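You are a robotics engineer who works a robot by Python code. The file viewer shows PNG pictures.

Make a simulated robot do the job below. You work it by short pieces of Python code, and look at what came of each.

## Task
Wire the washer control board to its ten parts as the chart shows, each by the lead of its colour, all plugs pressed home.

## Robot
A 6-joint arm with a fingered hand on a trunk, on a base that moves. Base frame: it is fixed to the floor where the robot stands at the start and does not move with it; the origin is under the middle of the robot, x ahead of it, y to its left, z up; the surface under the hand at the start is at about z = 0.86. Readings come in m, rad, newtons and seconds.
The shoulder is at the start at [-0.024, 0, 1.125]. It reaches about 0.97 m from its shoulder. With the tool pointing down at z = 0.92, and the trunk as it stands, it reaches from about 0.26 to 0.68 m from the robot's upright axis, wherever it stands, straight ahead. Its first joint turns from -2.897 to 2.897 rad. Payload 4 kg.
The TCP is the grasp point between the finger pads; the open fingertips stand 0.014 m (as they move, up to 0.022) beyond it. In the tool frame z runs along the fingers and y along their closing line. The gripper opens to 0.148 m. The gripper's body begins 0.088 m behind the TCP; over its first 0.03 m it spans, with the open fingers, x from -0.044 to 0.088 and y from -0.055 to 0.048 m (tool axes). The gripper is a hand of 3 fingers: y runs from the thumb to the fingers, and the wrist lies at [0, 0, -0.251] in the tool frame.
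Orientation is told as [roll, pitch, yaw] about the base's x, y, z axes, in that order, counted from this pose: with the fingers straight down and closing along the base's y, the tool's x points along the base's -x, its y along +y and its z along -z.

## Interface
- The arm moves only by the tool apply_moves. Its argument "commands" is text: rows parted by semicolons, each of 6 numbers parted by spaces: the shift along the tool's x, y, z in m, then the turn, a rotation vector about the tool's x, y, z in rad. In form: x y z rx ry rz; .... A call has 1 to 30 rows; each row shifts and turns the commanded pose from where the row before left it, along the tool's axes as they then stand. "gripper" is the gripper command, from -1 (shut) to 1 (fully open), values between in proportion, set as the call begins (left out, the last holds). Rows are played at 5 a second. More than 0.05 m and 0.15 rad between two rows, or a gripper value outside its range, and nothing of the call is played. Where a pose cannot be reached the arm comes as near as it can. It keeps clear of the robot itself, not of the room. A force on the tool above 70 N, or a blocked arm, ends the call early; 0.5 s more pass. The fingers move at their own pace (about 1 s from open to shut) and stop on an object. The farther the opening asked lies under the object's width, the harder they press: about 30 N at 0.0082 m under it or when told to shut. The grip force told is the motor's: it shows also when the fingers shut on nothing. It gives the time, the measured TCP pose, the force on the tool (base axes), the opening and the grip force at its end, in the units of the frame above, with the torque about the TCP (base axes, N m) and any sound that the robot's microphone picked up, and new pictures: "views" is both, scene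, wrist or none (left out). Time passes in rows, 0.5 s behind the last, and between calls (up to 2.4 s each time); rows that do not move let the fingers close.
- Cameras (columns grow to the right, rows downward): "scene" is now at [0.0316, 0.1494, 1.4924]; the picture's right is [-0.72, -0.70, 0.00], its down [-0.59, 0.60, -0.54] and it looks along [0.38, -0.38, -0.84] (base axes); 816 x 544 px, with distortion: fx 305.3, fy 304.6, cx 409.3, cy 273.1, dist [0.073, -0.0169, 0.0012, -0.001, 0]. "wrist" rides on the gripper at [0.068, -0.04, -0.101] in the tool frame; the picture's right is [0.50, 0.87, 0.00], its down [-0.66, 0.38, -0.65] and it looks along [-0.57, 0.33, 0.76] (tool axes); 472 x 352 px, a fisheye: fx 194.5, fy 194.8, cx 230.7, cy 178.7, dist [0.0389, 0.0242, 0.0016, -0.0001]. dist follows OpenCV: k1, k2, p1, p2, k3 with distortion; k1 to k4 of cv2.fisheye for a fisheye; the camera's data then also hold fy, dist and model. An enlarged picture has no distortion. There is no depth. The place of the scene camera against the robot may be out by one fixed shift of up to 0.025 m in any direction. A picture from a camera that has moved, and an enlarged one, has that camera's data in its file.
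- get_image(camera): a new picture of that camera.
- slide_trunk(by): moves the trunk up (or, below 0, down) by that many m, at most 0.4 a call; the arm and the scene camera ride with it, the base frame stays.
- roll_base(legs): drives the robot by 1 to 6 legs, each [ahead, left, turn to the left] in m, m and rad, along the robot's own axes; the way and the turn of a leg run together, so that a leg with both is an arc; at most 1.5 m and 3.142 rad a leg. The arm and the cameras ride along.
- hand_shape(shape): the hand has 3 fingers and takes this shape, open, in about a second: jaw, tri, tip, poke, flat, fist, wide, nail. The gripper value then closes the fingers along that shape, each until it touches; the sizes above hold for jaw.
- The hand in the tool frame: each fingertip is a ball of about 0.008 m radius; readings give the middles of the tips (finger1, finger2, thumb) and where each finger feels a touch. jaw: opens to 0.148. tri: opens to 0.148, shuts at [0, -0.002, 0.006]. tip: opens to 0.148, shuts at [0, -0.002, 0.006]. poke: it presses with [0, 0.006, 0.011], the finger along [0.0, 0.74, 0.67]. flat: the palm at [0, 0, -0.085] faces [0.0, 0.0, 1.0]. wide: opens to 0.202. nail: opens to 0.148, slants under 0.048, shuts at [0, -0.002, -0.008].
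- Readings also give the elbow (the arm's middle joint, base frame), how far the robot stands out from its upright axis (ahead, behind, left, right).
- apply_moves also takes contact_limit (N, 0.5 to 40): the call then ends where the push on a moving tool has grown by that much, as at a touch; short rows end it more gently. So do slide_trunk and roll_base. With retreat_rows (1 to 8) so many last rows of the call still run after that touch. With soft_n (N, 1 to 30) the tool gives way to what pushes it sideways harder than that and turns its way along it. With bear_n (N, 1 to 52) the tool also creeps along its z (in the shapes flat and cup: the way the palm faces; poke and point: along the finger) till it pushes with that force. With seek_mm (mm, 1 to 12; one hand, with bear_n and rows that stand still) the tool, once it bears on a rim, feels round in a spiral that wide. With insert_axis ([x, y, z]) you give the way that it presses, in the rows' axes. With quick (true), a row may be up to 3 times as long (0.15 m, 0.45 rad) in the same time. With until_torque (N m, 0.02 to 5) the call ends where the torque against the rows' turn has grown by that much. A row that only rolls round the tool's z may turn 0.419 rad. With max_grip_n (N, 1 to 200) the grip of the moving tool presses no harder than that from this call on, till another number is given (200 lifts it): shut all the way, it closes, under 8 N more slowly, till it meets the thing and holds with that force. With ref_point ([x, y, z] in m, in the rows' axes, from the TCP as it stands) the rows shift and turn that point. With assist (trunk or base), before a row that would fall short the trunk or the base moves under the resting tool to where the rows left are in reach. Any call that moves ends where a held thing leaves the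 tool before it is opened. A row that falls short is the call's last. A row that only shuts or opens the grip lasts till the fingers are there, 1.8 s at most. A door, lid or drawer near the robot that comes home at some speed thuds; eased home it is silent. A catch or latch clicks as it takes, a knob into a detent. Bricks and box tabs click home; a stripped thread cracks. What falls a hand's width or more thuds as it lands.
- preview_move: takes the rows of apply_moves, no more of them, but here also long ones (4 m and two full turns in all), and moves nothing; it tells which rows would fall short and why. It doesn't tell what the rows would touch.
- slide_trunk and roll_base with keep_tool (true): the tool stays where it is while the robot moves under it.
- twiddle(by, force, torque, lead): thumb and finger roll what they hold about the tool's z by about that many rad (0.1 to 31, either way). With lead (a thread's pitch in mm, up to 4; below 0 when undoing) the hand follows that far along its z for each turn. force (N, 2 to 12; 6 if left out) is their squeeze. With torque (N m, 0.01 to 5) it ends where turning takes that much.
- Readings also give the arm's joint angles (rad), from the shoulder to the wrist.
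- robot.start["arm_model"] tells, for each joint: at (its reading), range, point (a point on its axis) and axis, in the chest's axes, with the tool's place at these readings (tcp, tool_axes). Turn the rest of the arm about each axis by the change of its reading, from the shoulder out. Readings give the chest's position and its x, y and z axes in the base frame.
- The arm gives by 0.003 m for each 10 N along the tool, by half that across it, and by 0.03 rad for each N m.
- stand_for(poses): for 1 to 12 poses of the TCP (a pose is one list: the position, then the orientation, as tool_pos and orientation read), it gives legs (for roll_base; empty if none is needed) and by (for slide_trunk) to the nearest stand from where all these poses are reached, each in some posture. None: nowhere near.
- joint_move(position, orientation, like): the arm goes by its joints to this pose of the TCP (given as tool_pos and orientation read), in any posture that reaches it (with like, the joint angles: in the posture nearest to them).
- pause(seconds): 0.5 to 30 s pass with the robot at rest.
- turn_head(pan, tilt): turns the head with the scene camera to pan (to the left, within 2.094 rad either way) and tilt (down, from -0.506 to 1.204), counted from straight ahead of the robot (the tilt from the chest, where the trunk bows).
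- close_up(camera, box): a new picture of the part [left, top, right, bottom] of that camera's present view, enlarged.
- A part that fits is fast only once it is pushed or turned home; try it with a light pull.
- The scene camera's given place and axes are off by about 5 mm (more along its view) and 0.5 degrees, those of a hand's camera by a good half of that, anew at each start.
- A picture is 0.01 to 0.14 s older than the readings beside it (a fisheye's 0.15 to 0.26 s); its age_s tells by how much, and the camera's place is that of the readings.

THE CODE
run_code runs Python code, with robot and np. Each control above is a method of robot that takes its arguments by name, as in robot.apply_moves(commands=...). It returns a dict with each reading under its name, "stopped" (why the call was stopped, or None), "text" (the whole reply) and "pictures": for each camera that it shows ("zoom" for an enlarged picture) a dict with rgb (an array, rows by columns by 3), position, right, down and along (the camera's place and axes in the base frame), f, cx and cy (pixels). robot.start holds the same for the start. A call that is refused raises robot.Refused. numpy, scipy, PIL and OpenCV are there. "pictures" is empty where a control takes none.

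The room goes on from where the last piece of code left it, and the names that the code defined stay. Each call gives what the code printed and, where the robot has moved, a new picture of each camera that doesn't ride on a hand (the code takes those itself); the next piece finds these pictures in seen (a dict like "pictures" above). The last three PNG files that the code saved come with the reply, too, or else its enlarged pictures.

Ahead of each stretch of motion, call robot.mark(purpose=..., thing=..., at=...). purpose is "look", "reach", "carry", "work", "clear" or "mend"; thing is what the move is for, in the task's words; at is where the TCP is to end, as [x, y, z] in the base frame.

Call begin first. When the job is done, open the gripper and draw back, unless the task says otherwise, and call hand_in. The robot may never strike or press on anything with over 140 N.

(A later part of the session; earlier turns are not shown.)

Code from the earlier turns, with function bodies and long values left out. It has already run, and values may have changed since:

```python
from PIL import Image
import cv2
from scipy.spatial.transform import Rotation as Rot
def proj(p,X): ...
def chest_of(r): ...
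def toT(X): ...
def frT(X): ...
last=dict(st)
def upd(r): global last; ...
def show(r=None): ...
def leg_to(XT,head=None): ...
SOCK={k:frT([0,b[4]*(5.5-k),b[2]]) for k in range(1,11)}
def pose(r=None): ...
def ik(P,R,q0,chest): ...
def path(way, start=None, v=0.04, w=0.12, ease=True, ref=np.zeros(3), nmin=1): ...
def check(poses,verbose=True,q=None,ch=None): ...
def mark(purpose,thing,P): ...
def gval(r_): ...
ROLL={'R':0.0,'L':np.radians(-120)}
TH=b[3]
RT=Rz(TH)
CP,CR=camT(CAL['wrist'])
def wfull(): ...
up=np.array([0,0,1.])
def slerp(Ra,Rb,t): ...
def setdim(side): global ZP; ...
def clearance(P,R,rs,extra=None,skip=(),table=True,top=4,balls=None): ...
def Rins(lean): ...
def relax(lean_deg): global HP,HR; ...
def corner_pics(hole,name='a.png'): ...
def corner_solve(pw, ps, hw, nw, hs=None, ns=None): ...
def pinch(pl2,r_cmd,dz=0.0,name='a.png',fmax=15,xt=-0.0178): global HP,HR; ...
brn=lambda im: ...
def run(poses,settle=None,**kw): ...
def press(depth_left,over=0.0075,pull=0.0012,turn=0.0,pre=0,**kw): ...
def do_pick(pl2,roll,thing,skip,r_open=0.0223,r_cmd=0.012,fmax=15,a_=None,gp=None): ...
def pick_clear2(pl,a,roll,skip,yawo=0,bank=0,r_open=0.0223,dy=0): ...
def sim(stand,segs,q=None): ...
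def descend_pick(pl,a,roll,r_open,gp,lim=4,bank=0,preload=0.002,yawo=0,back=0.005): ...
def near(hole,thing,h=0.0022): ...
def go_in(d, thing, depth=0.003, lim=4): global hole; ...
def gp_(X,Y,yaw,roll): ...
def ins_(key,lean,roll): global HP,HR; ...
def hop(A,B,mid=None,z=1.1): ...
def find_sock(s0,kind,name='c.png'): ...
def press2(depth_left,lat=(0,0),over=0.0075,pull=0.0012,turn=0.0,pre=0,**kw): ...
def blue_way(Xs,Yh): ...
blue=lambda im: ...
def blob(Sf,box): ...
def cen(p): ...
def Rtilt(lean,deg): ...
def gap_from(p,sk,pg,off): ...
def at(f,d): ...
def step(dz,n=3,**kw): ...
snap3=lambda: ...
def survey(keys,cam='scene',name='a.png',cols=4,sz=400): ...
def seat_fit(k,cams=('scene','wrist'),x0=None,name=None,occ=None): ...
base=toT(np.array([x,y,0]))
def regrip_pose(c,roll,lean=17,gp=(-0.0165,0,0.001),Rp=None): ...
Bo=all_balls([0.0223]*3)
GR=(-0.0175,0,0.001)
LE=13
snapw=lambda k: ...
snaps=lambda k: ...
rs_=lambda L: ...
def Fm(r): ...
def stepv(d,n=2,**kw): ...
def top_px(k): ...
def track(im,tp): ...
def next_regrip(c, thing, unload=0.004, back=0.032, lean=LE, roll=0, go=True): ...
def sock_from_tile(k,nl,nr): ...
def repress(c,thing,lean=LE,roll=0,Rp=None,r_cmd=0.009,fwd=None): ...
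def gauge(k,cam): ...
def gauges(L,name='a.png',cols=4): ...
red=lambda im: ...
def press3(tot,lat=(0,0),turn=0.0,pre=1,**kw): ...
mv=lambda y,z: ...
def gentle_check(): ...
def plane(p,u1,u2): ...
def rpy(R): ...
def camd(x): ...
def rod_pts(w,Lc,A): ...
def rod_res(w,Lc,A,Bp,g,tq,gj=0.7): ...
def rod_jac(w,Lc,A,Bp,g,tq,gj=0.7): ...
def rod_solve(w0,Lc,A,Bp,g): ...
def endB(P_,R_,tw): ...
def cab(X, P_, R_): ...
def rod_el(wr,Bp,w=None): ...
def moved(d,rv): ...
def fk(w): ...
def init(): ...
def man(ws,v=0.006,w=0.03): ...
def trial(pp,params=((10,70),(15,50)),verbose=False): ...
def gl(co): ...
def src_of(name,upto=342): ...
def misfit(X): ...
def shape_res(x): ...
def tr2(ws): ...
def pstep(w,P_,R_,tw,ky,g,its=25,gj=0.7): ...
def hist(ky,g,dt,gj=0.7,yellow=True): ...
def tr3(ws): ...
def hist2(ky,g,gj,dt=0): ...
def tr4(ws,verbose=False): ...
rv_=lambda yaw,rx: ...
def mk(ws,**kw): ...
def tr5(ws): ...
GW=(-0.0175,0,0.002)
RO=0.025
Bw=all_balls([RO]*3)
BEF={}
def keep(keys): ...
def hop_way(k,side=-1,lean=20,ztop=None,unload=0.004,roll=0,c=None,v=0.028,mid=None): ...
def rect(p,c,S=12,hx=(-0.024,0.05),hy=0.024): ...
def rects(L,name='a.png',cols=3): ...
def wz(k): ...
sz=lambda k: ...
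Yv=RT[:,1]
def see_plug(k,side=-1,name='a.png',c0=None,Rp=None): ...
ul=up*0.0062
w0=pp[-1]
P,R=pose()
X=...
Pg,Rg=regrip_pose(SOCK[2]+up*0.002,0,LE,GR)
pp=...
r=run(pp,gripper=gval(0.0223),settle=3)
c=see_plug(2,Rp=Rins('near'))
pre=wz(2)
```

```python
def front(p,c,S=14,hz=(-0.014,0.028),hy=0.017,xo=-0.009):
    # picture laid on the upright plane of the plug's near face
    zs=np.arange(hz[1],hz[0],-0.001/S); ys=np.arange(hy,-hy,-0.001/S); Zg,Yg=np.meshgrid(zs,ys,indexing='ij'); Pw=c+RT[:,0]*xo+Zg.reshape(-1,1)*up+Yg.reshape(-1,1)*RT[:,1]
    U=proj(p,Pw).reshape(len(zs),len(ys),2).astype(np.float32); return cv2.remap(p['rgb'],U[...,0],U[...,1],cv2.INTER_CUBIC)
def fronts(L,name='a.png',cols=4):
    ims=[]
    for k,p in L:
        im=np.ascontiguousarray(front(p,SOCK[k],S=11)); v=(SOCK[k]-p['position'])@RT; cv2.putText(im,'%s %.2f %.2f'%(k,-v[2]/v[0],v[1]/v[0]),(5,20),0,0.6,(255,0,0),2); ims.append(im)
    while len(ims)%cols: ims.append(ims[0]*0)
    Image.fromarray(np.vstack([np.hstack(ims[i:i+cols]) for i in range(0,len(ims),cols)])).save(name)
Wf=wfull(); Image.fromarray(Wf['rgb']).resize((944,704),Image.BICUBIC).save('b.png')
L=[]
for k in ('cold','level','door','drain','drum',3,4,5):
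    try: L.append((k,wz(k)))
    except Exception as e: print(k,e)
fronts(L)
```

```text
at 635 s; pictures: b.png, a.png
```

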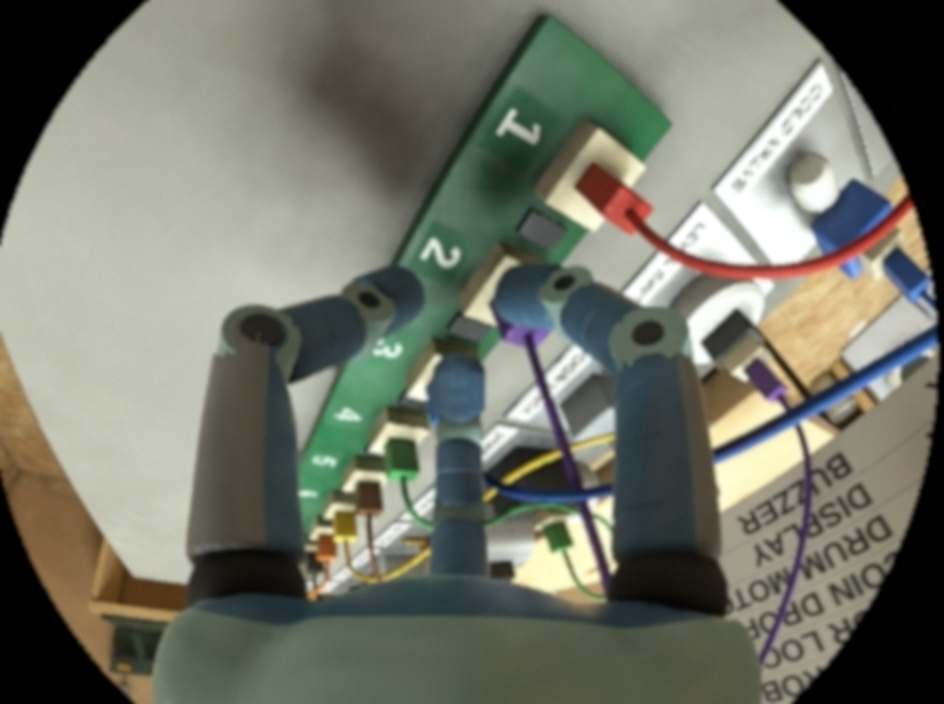

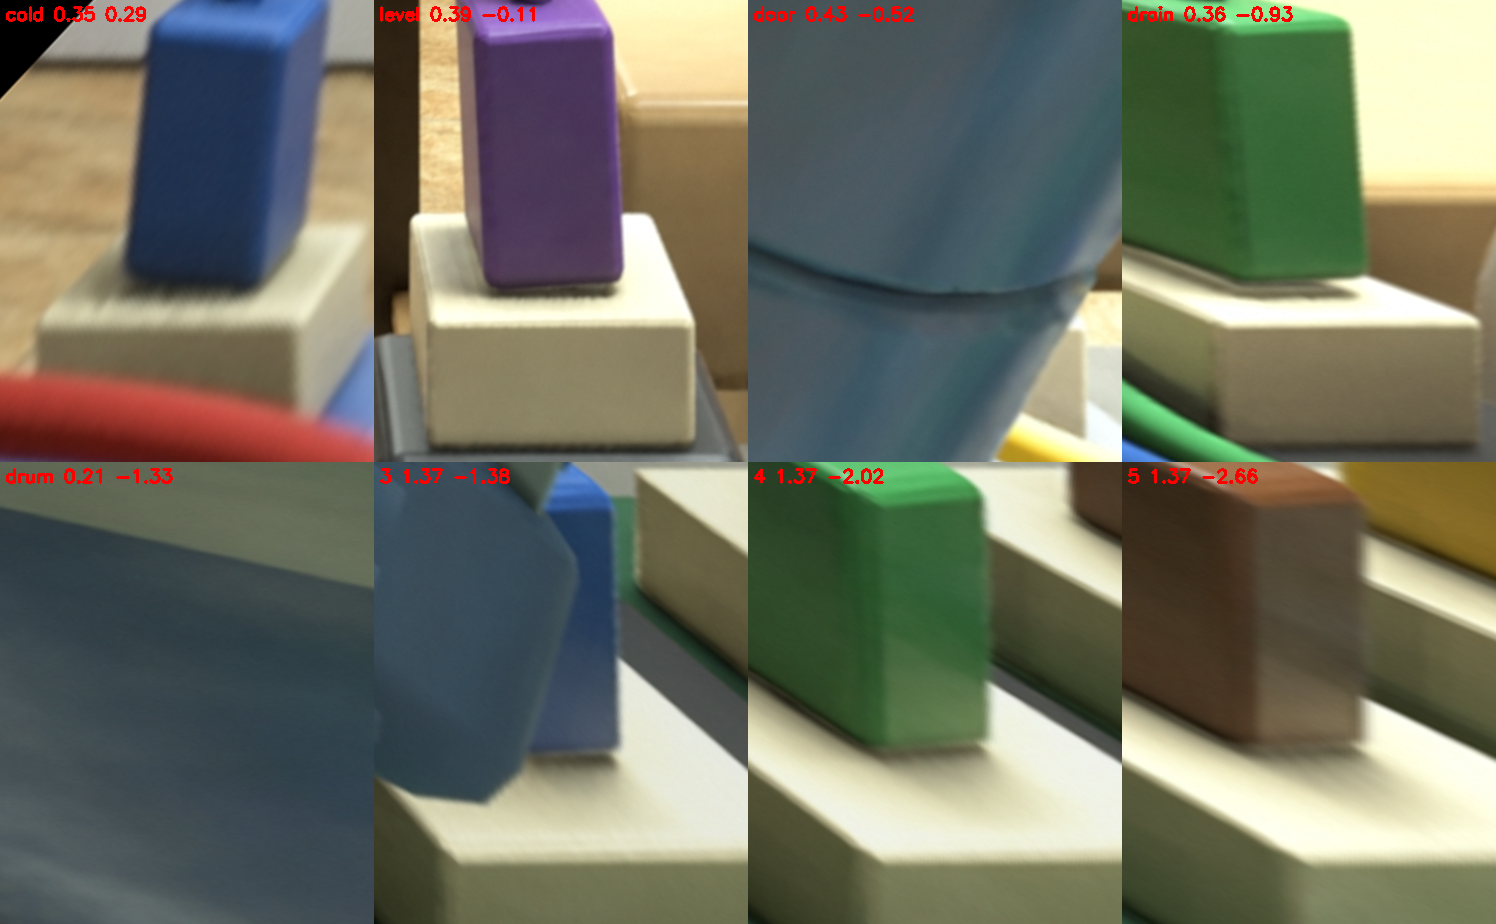

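```python
r=repress(c+up*0.001+X*0.001,'purple plug in board socket 2')
```

```text
t 636.7 stop None T [-0.0087  0.2123  0.9088] F [-0.2, -0.2, 0.8] M [-0.02, -0.01, 0.02] gap 0.0288 gf 0.1
    {'fingertips': [[0.0199, 0.0113, 0.0058], [-0.0197, 0.0108, 0.006], [-0.0001, -0.0219, 0.0062]], 'joint angles': [0.016, 0.44, 0.0, 1.983, 0.017, 0.354, -0.031], "joints allow a turn about the tool's z of": [2.967, -2.967], 'stops so far': 1}
t 638.7 stop None T [-0.0091  0.2123  0.9084] F [-1.7, 0.1, 0.2] M [-0.02, 0.0, -0.02] gap 0.0054 gf 16.0
    {'mean force': [-0.94, -0.06, 0.57], 'fingertips': [[0.0106, 0.0053, 0.0054], [-0.0132, 0.0063, 0.0052], [-0.0004, -0.0043, 0.0053]], 'touch': [[0.0048, 0.0047, 0.0051], [-0.0077, 0.0063, 0.0052], [0.0002, -0.0001, 0.0061]], 'joint angles': [0.016, 0.44, 0.0, 1.983, 0.019, 0.353, -0.033], "joints allow a turn about the tool's z of": [2.967, -2.967], 'stops so far': 1}
touch [array([-0.0048,  0.0061,  0.0158]), array([-0.0032, -0.0064,  0.0161]), array([-0.0092,  0.0015,  0.0137])]
t 640.5 stop stopped in row 7: the force on the tool changed by as much as was asked; the commanded pose now lies on the row's line, as far along as the tool got T [-0.0085  0.2127  0.9081] F [-5.3, 1.4, 2.2] M [-0.02, 0.02, -0.07] gap 0.0058 gf 16.2
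    {'fingertips': [[0.0112, 0.004, 0.0057], [-0.0132, 0.0063, 0.0052], [-0.0004, -0.0043, 0.0053]], 'touch': [[0.0053, 0.0041, 0.0053], [-0.0083, 0.0065, 0.0048], [-0.0002, -0.0002, 0.006]], 'joint angles': [0.016, 0.443, 0.0, 1.986, 0.017, 0.344, -0.031], "joints allow a turn about the tool's z of": [2.967, -2.967], 'stops so far': 1, 'stopped in row 7': "the force on the tool changed by as much as was asked; the commanded pose now lies on the row's line, as far along as the tool got"}
F [-5.4816 -0.0489  2.2   ] sunk [ 0.0006  0.0004 -0.0003] None
at 641 s; pictures: scene
```

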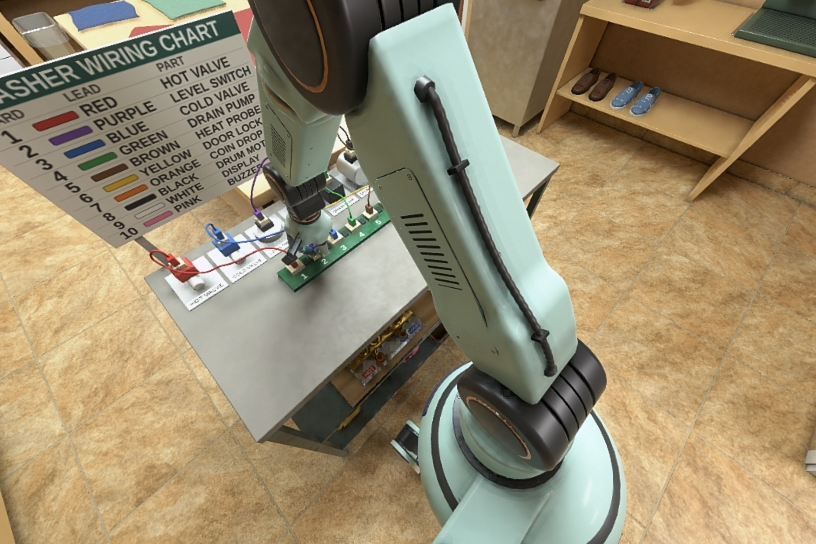

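```python
cp,cR=chest_of(last); print(toT(cp),base,last['robot x, y, heading'],TH)
setdim(False)
for XT in ((-0.46,-0.06),(-0.46,-0.14)):
    ch=(cp+RT@np.r_[np.array(XT)-base[:2],0],cR); print(XT)
    for k in ('door','drain','drum','heat','coin','display','buzzer'):
        o_=[]
        for side,rl in ((1,ROLL['L']),(-1,0)):
            Pg,Rg=regrip_pose(SOCK[k],rl,13,GW,Rp=Rins(side)); q,e=ik(Pg,Rg,np.array([0.1,0.9,0,0.9,0,1.2,-1.0]),ch); o_.append((side,round(float(e),3),q[3].round(2),clearance(Pg,Rg,None,top=1,balls=Bw,skip=('plug_'+k,k+'_s'))[0]))
        print(' ',k,o_)
setdim(True)
```

```text
[-0.5547  0.2199  1.1293] [-0.5009  0.2219  0.    ] [0.1489, 0.06, -0.269] -0.2671763278804683
(-0.46, -0.06)
  door [(1, 0.0, np.float64(0.75), (12.7, 'chart', 35)), (-1, 0.0, np.float64(1.09), (12.7, 'chart', 35))]
  drain [(1, 0.0, np.float64(1.02), (12.6, 'drain', 25)), (-1, 0.0, np.float64(1.17), (-6.3, 'drum', 67))]
  drum [(1, 0.0, np.float64(1.12), (12.1, 'drum', 25)), (-1, 0.0, np.float64(1.14), (12.1, 'drum', 77))]
  heat [(1, 0.0, np.float64(1.19), (-13.1, 'drum', 13)), (-1, 0.0, np.float64(1.08), (10.8, 'plug_coin', 61))]
  coin [(1, 0.0, np.float64(1.11), (14.3, 'coin', 25)), (-1, 0.0, np.float64(0.83), (14.3, 'coin', 77))]
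  display [(1, 0.0, np.float64(0.94), (12.1, 'display', 25)), (-1, 0.006, np.float64(0.21), (12.1, 'display', 77))]
  buzzer [(1, 0.0, np.float64(0.55), (13.8, 'display', 19)), (-1, 0.047, np.float64(0.21), (14.7, 'buzzer', 77))]
(-0.46, -0.14)
  door [(1, 0.008, np.float64(0.21), (12.7, 'chart', 35)), (-1, 0.0, np.float64(0.93), (12.7, 'chart', 35))]
  drain [(1, 0.0, np.float64(0.81), (12.6, 'drain', 25)), (-1, 0.0, np.float64(1.11), (-6.3, 'drum', 67))]
  drum [(1, 0.0, np.float64(1.03), (12.1, 'drum', 25)), (-1, 0.0, np.float64(1.15), (12.1, 'drum', 77))]
  heat [(1, 0.0, np.float64(1.18), (-13.1, 'drum', 13)), (-1, 0.0, np.float64(1.17), (10.8, 'plug_coin', 61))]
  coin [(1, 0.0, np.float64(1.17), (14.3, 'coin', 25)), (-1, 0.0, np.float64(1.03), (14.3, 'coin', 77))]
  display [(1, 0.0, np.float64(1.1), (12.1, 'display', 25)), (-1, 0.0, np.float64(0.77), (12.1, 'display', 77))]
  buzzer [(1, 0.0, np.float64(0.9), (13.8, 'display', 19)), (-1, 0.013, np.float64(0.21), (14.7, 'buzzer', 77))]
at 641 s; pictures: none, as the robot has not moved
```

```python
P,R=pose(); ul=up*0.001-X*0.001; pp=[(P+ul*0.6,R),(P+ul,R),(P+ul,R)]; w0=pp[-1]
R5=regrip_pose(SOCK[2],0,24,GR)[1]
pp+=path([(P-X*0.016+up*0.012,R),(frT([-0.115,0.20,0.935]),R5)],start=w0,v=0.028); Q,e=check(pp); print(min(clearance(P_,R_,None,top=1,balls=Bo)[0] for P_,R_ in pp[4:]))
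mark('clear','purple plug in board socket 2',pp[-1][0]); r=run(pp,gripper=gval(0.0223),settle=3); print(r.get('heard'))
L=[(2,BEF[2][-1]),(2,sz(2)),(1,sz(1))]; rects(L,'b.png')
L=[]
for k in (1,2,3,4,'cold','level','door','drain'):
    try: L.append((k,wz(k)))
    except Exception as e: print(k,e)
fronts(L)
```

```text
n 9 ikerr 0.0000 max dq [0.02 0.07 0.   0.12 1.35 0.11 1.37] end q [ 0.06  0.17  0.    2.47  2.48  0.06 -2.54] min|q6| 0.03
(10.1, 'plug_2', 51)
t 643.7 stop None T [-0.0952  0.2062  0.9317] F [0.5, 0.0, 0.6] M [-0.01, 0.01, -0.01] gap 0.0274 gf 0.1
    {'fingertips': [[0.0202, 0.0102, 0.006], [-0.0201, 0.012, 0.006], [-0.0004, -0.0221, 0.0064]], 'joint angles': [0.038, 0.208, 0.0, 2.389, 0.405, 0.026, -0.44], 'out of reach, approached as far as the arm can': "row 8 (row 8: the arm can't take that pose from this posture; short by 0.008 m and 0.017 rad)", "joints allow a turn about the tool's z of": [4.189, -2.793], 'stops so far': 1}
None
at 644 s; pictures: scene, b.png, a.png
```

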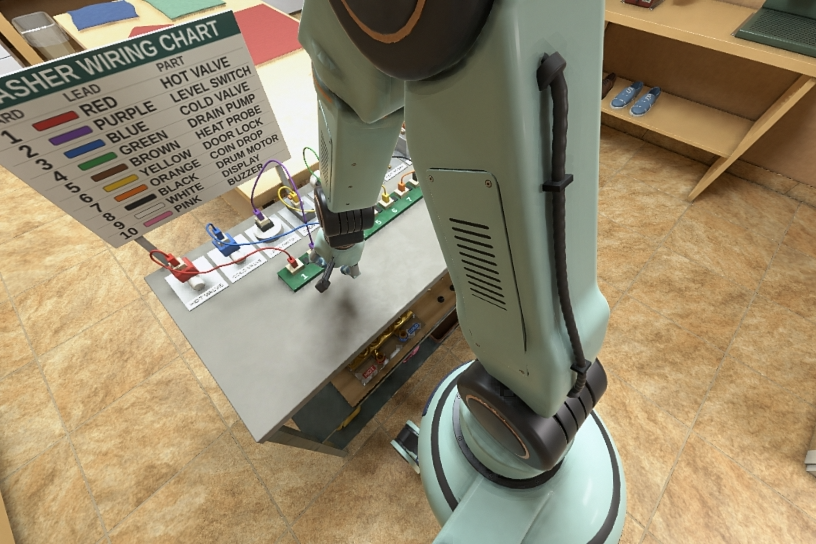

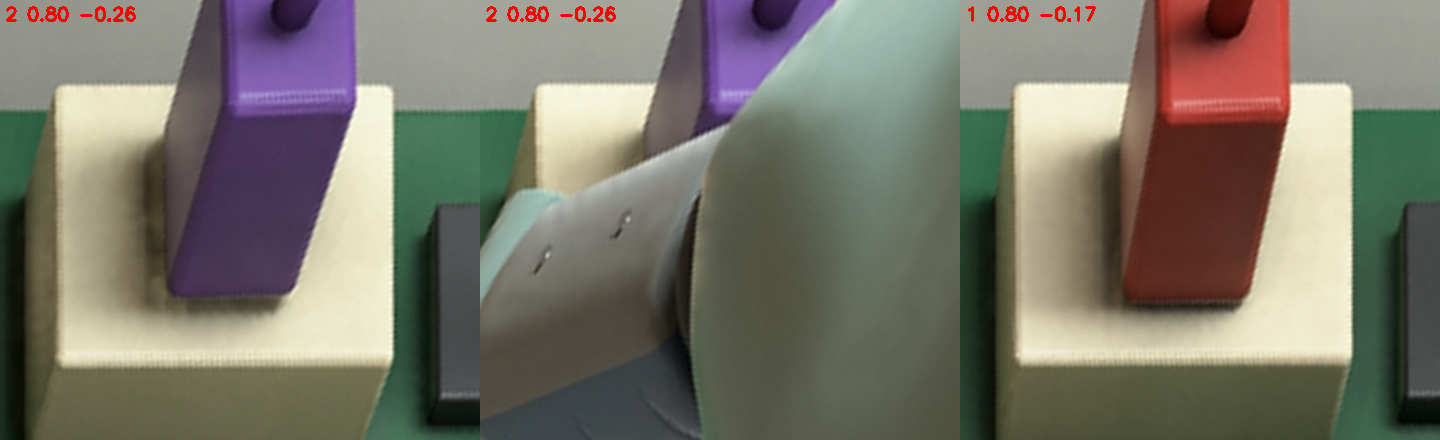

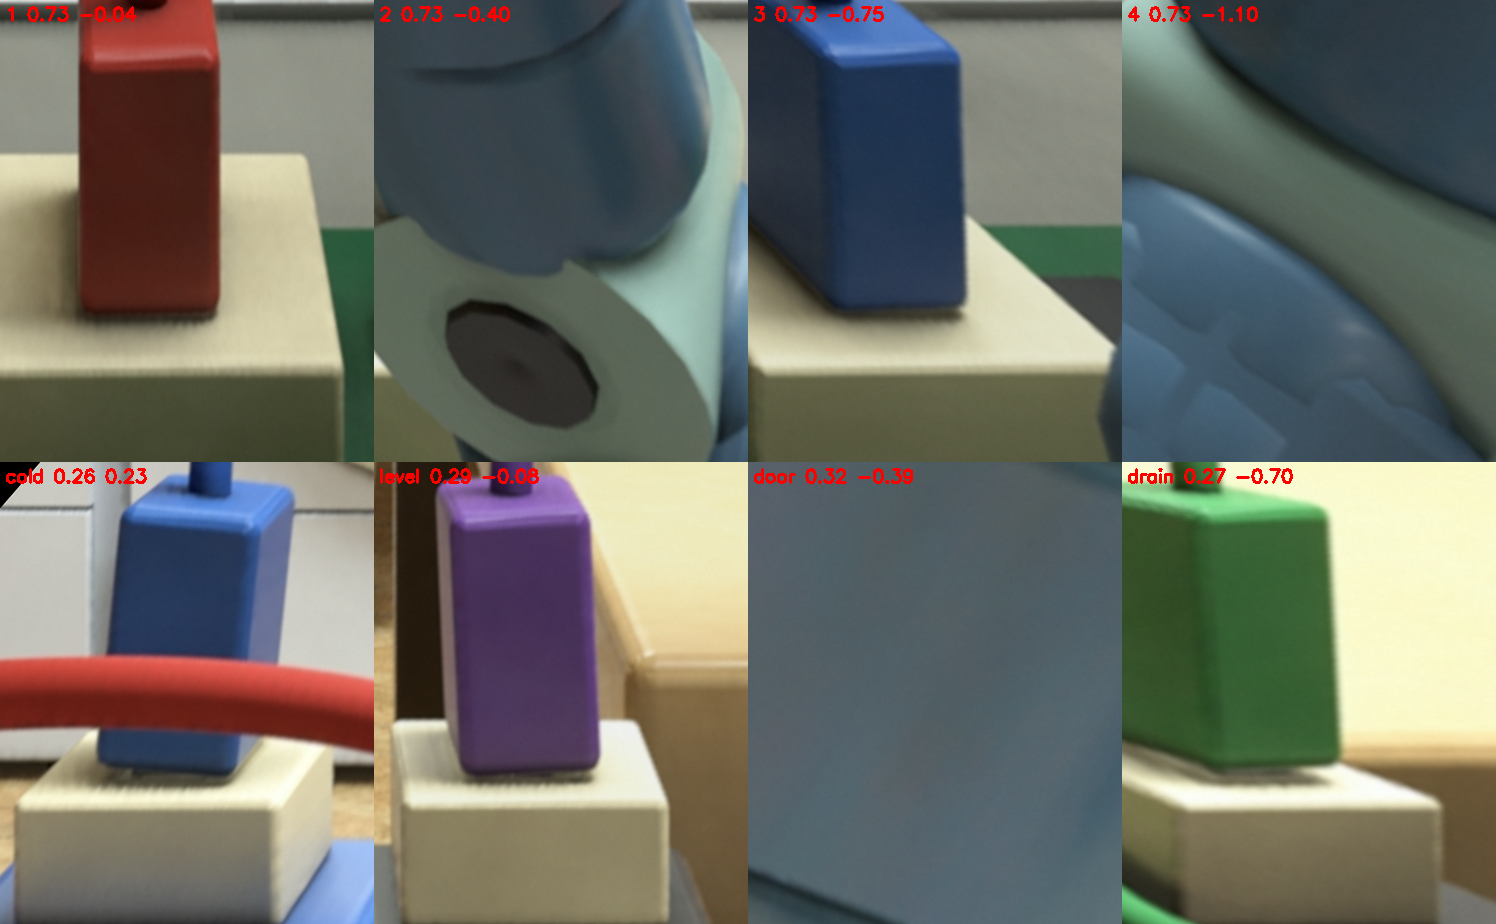

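```python
rects([('cold',BEF['cold'][0]),('cold',sz('cold')),('hot',sz('hot')),('level',sz('level')),('door',sz('door')),('drain',sz('drain'))],'b.png')
p=robot.close_up(camera='scene',box=[135,150,345,290])['pictures']['zoom']; Image.fromarray(p['rgb']).resize((1224,816),Image.BICUBIC).save('c.png')
```

```text
at 644 s; pictures: b.png, c.png
```

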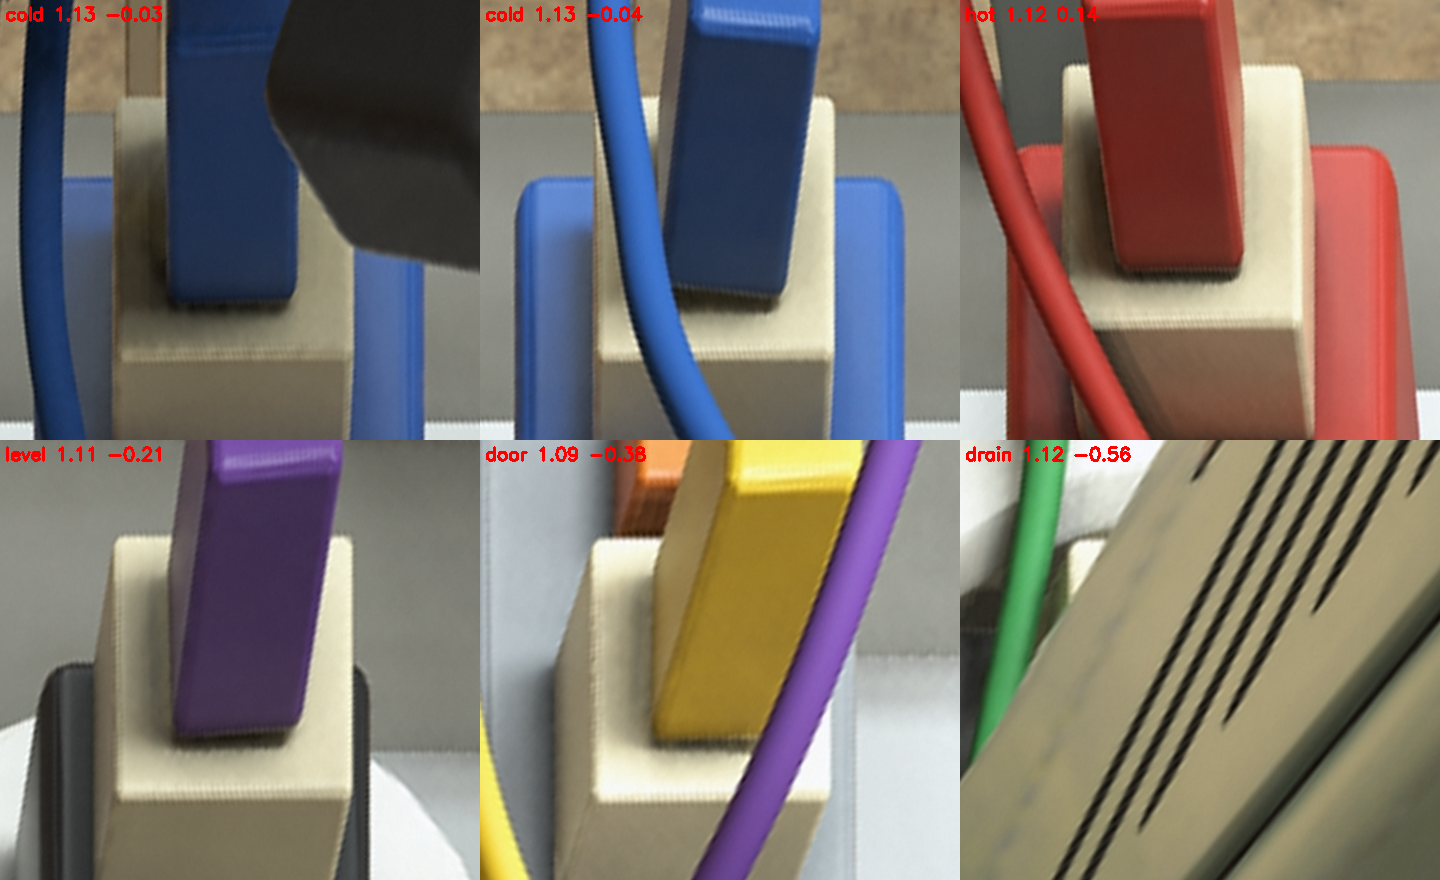

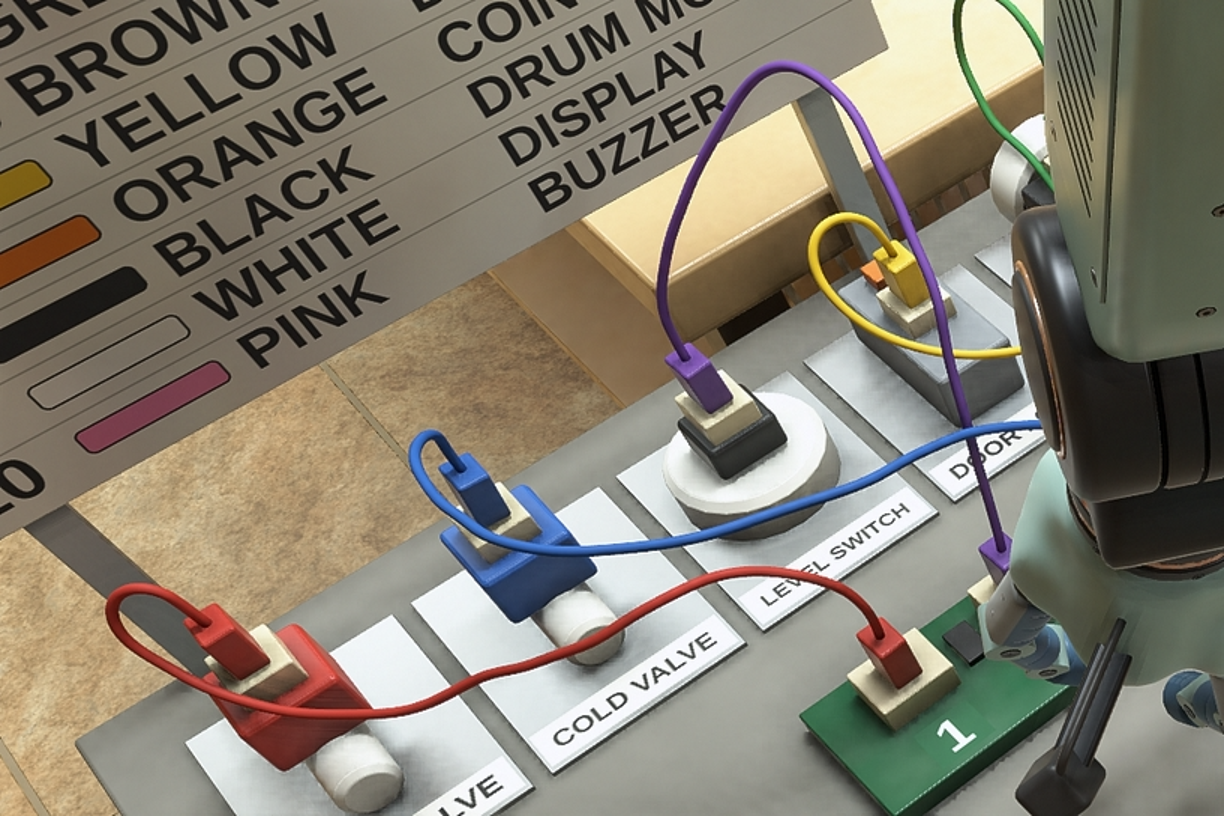

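```python
XT=(-0.468,-0.10); lg=leg_to(XT); print(lg)
P,R=pose(); sh=RT@np.r_[np.array(XT)-base[:2],0]; print(min(clearance(P+sh*f,R,None,top=1,balls=Bo)[0] for f in np.linspace(0,1,20)))
mark('mend','black plug in board socket 8',P+sh); r=upd(robot.roll_base(legs=[lg])); show(r)
x,y,h=last['robot x, y, heading']; base=toT(np.array([x,y,0])); print(base,h-TH)
```

```text
[0.03338537080147249, -0.32192201321969693, 0.0018236721195317163]
(36.3, 'plug_7', 25)
t 647.1 stop None T [-0.0605 -0.1108  0.9321] F [-0.1, 0.5, 0.2] M [-0.04, 0.03, -0.03] gap 0.0274 gf 0.1
    {'fingertips': [[0.0202, 0.0102, 0.006], [-0.0201, 0.012, 0.006], [-0.0004, -0.0221, 0.0064]], 'joint angles': [0.038, 0.209, 0.0, 2.388, 0.403, 0.028, -0.436], 'stops so far': 1}
[-0.4632 -0.0983  0.    ] 0.012176327880468296
at 647 s; pictures: scene
```

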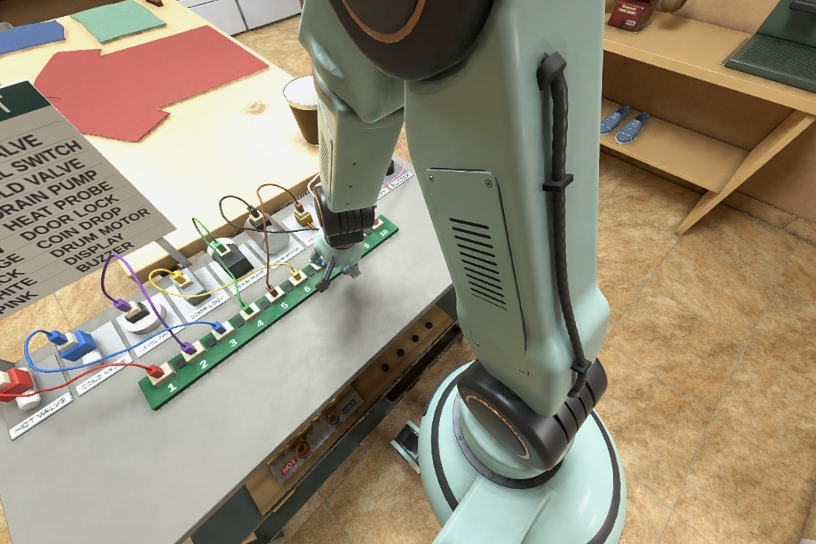

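```python
def tryl(f,keys):
    L=[]
    for k in keys:
        try: L.append((k,f(k)))
        except Exception as e: print(k,e)
    return L
LS=tryl(sz,(1,2,3,4,5,6,'door','drain','drum','heat',10,'level')); rects(LS,'b.png',cols=4)
LW=tryl(wz,(5,6,7,8,9,10,'door','drain','drum','heat','coin','display')); fronts(LW,'a.png',cols=4)
```

```text
door the op, or a key or number that it needs
at 647 s; pictures: b.png, a.png
```

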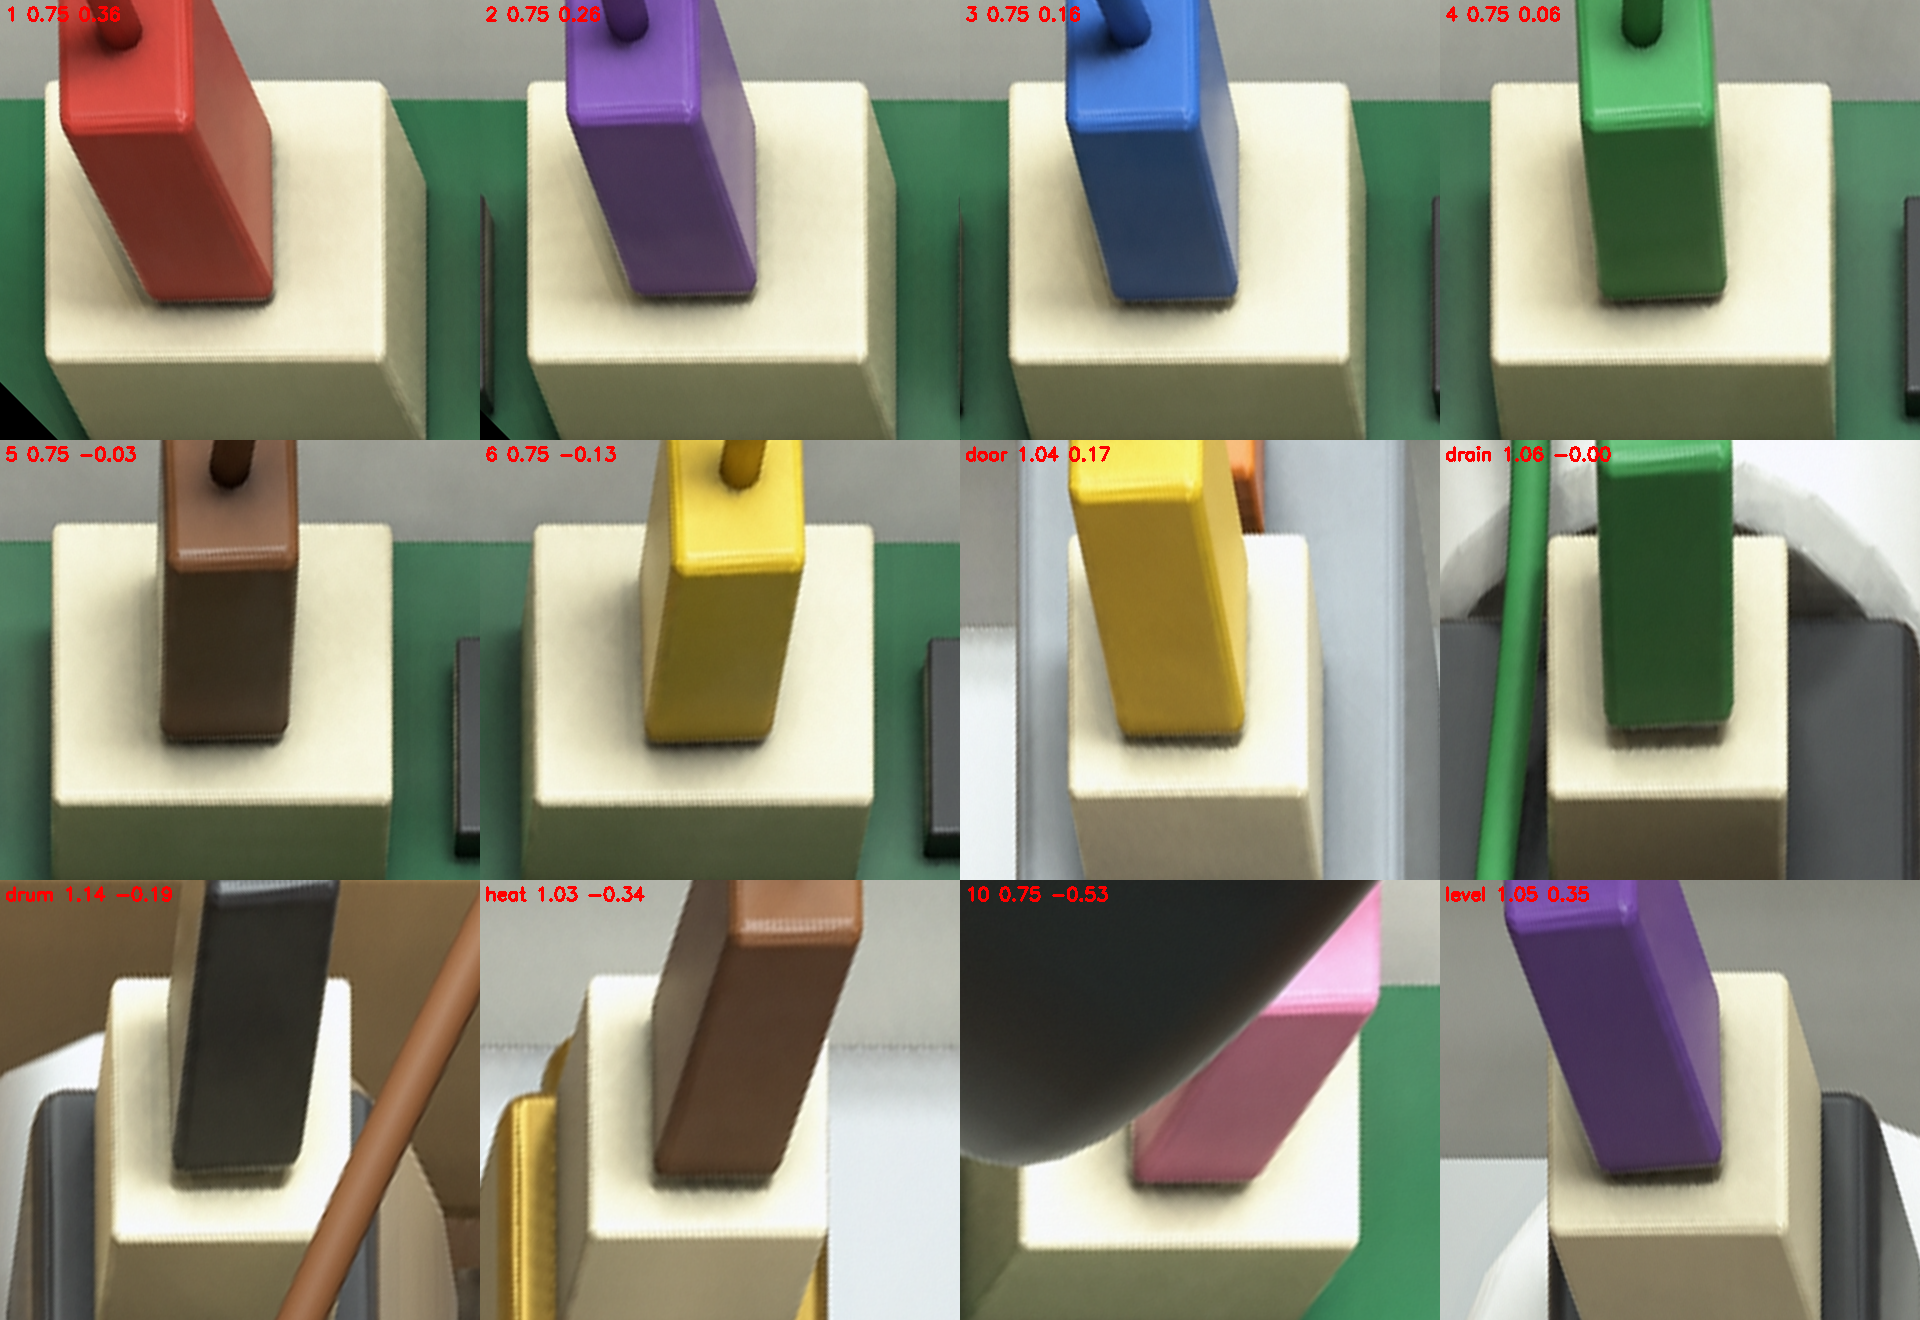

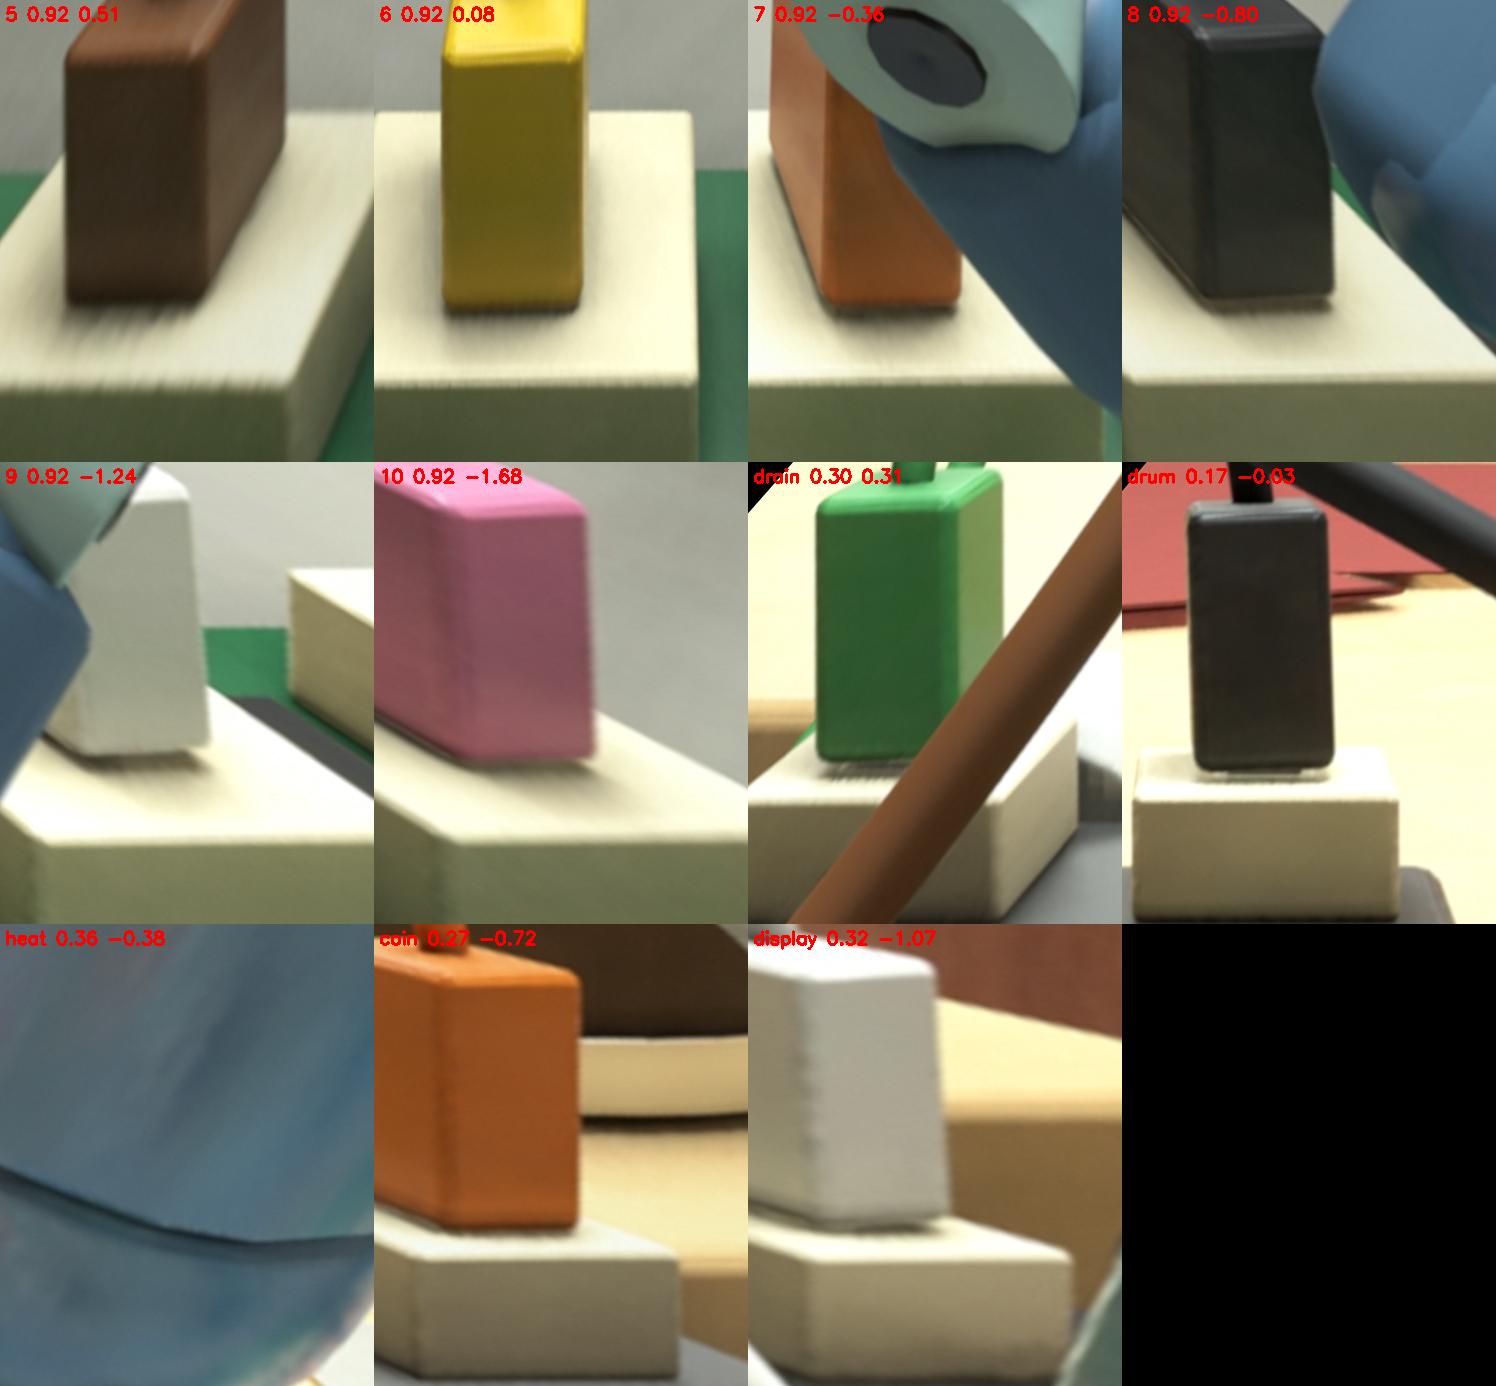

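```python
p=robot.close_up(camera='scene',box=[140,165,340,315])['pictures']['zoom']; Image.fromarray(p['rgb']).resize((p['rgb'].shape[1]*2,p['rgb'].shape[0]*2),Image.BICUBIC).save('c.png')
Wf=wfull(); Image.fromarray(Wf['rgb']).resize((1416,1056),Image.BICUBIC).save('b.png')
setdim(True); P,R=pose(); Pg,Rg=regrip_pose(SOCK[9]+up*0.002,0,LE,GR); Ph=Pg-X*0.02+up*0.013
q0=np.array(last['joint angles']); ch=chest_of(last); q1,e=ik(Ph,Rg,np.array([0.2,0.35,0,2.1,0.3,0.35,-0.3]),ch); print(q0,q1.round(2),e)
```

```text
[ 0.038  0.209  0.     2.388  0.403  0.028 -0.436] [ 0.28  0.34  0.    2.12  0.29  0.34 -0.53] 7.905589885107003e-11
at 647 s; pictures: c.png, b.png
```

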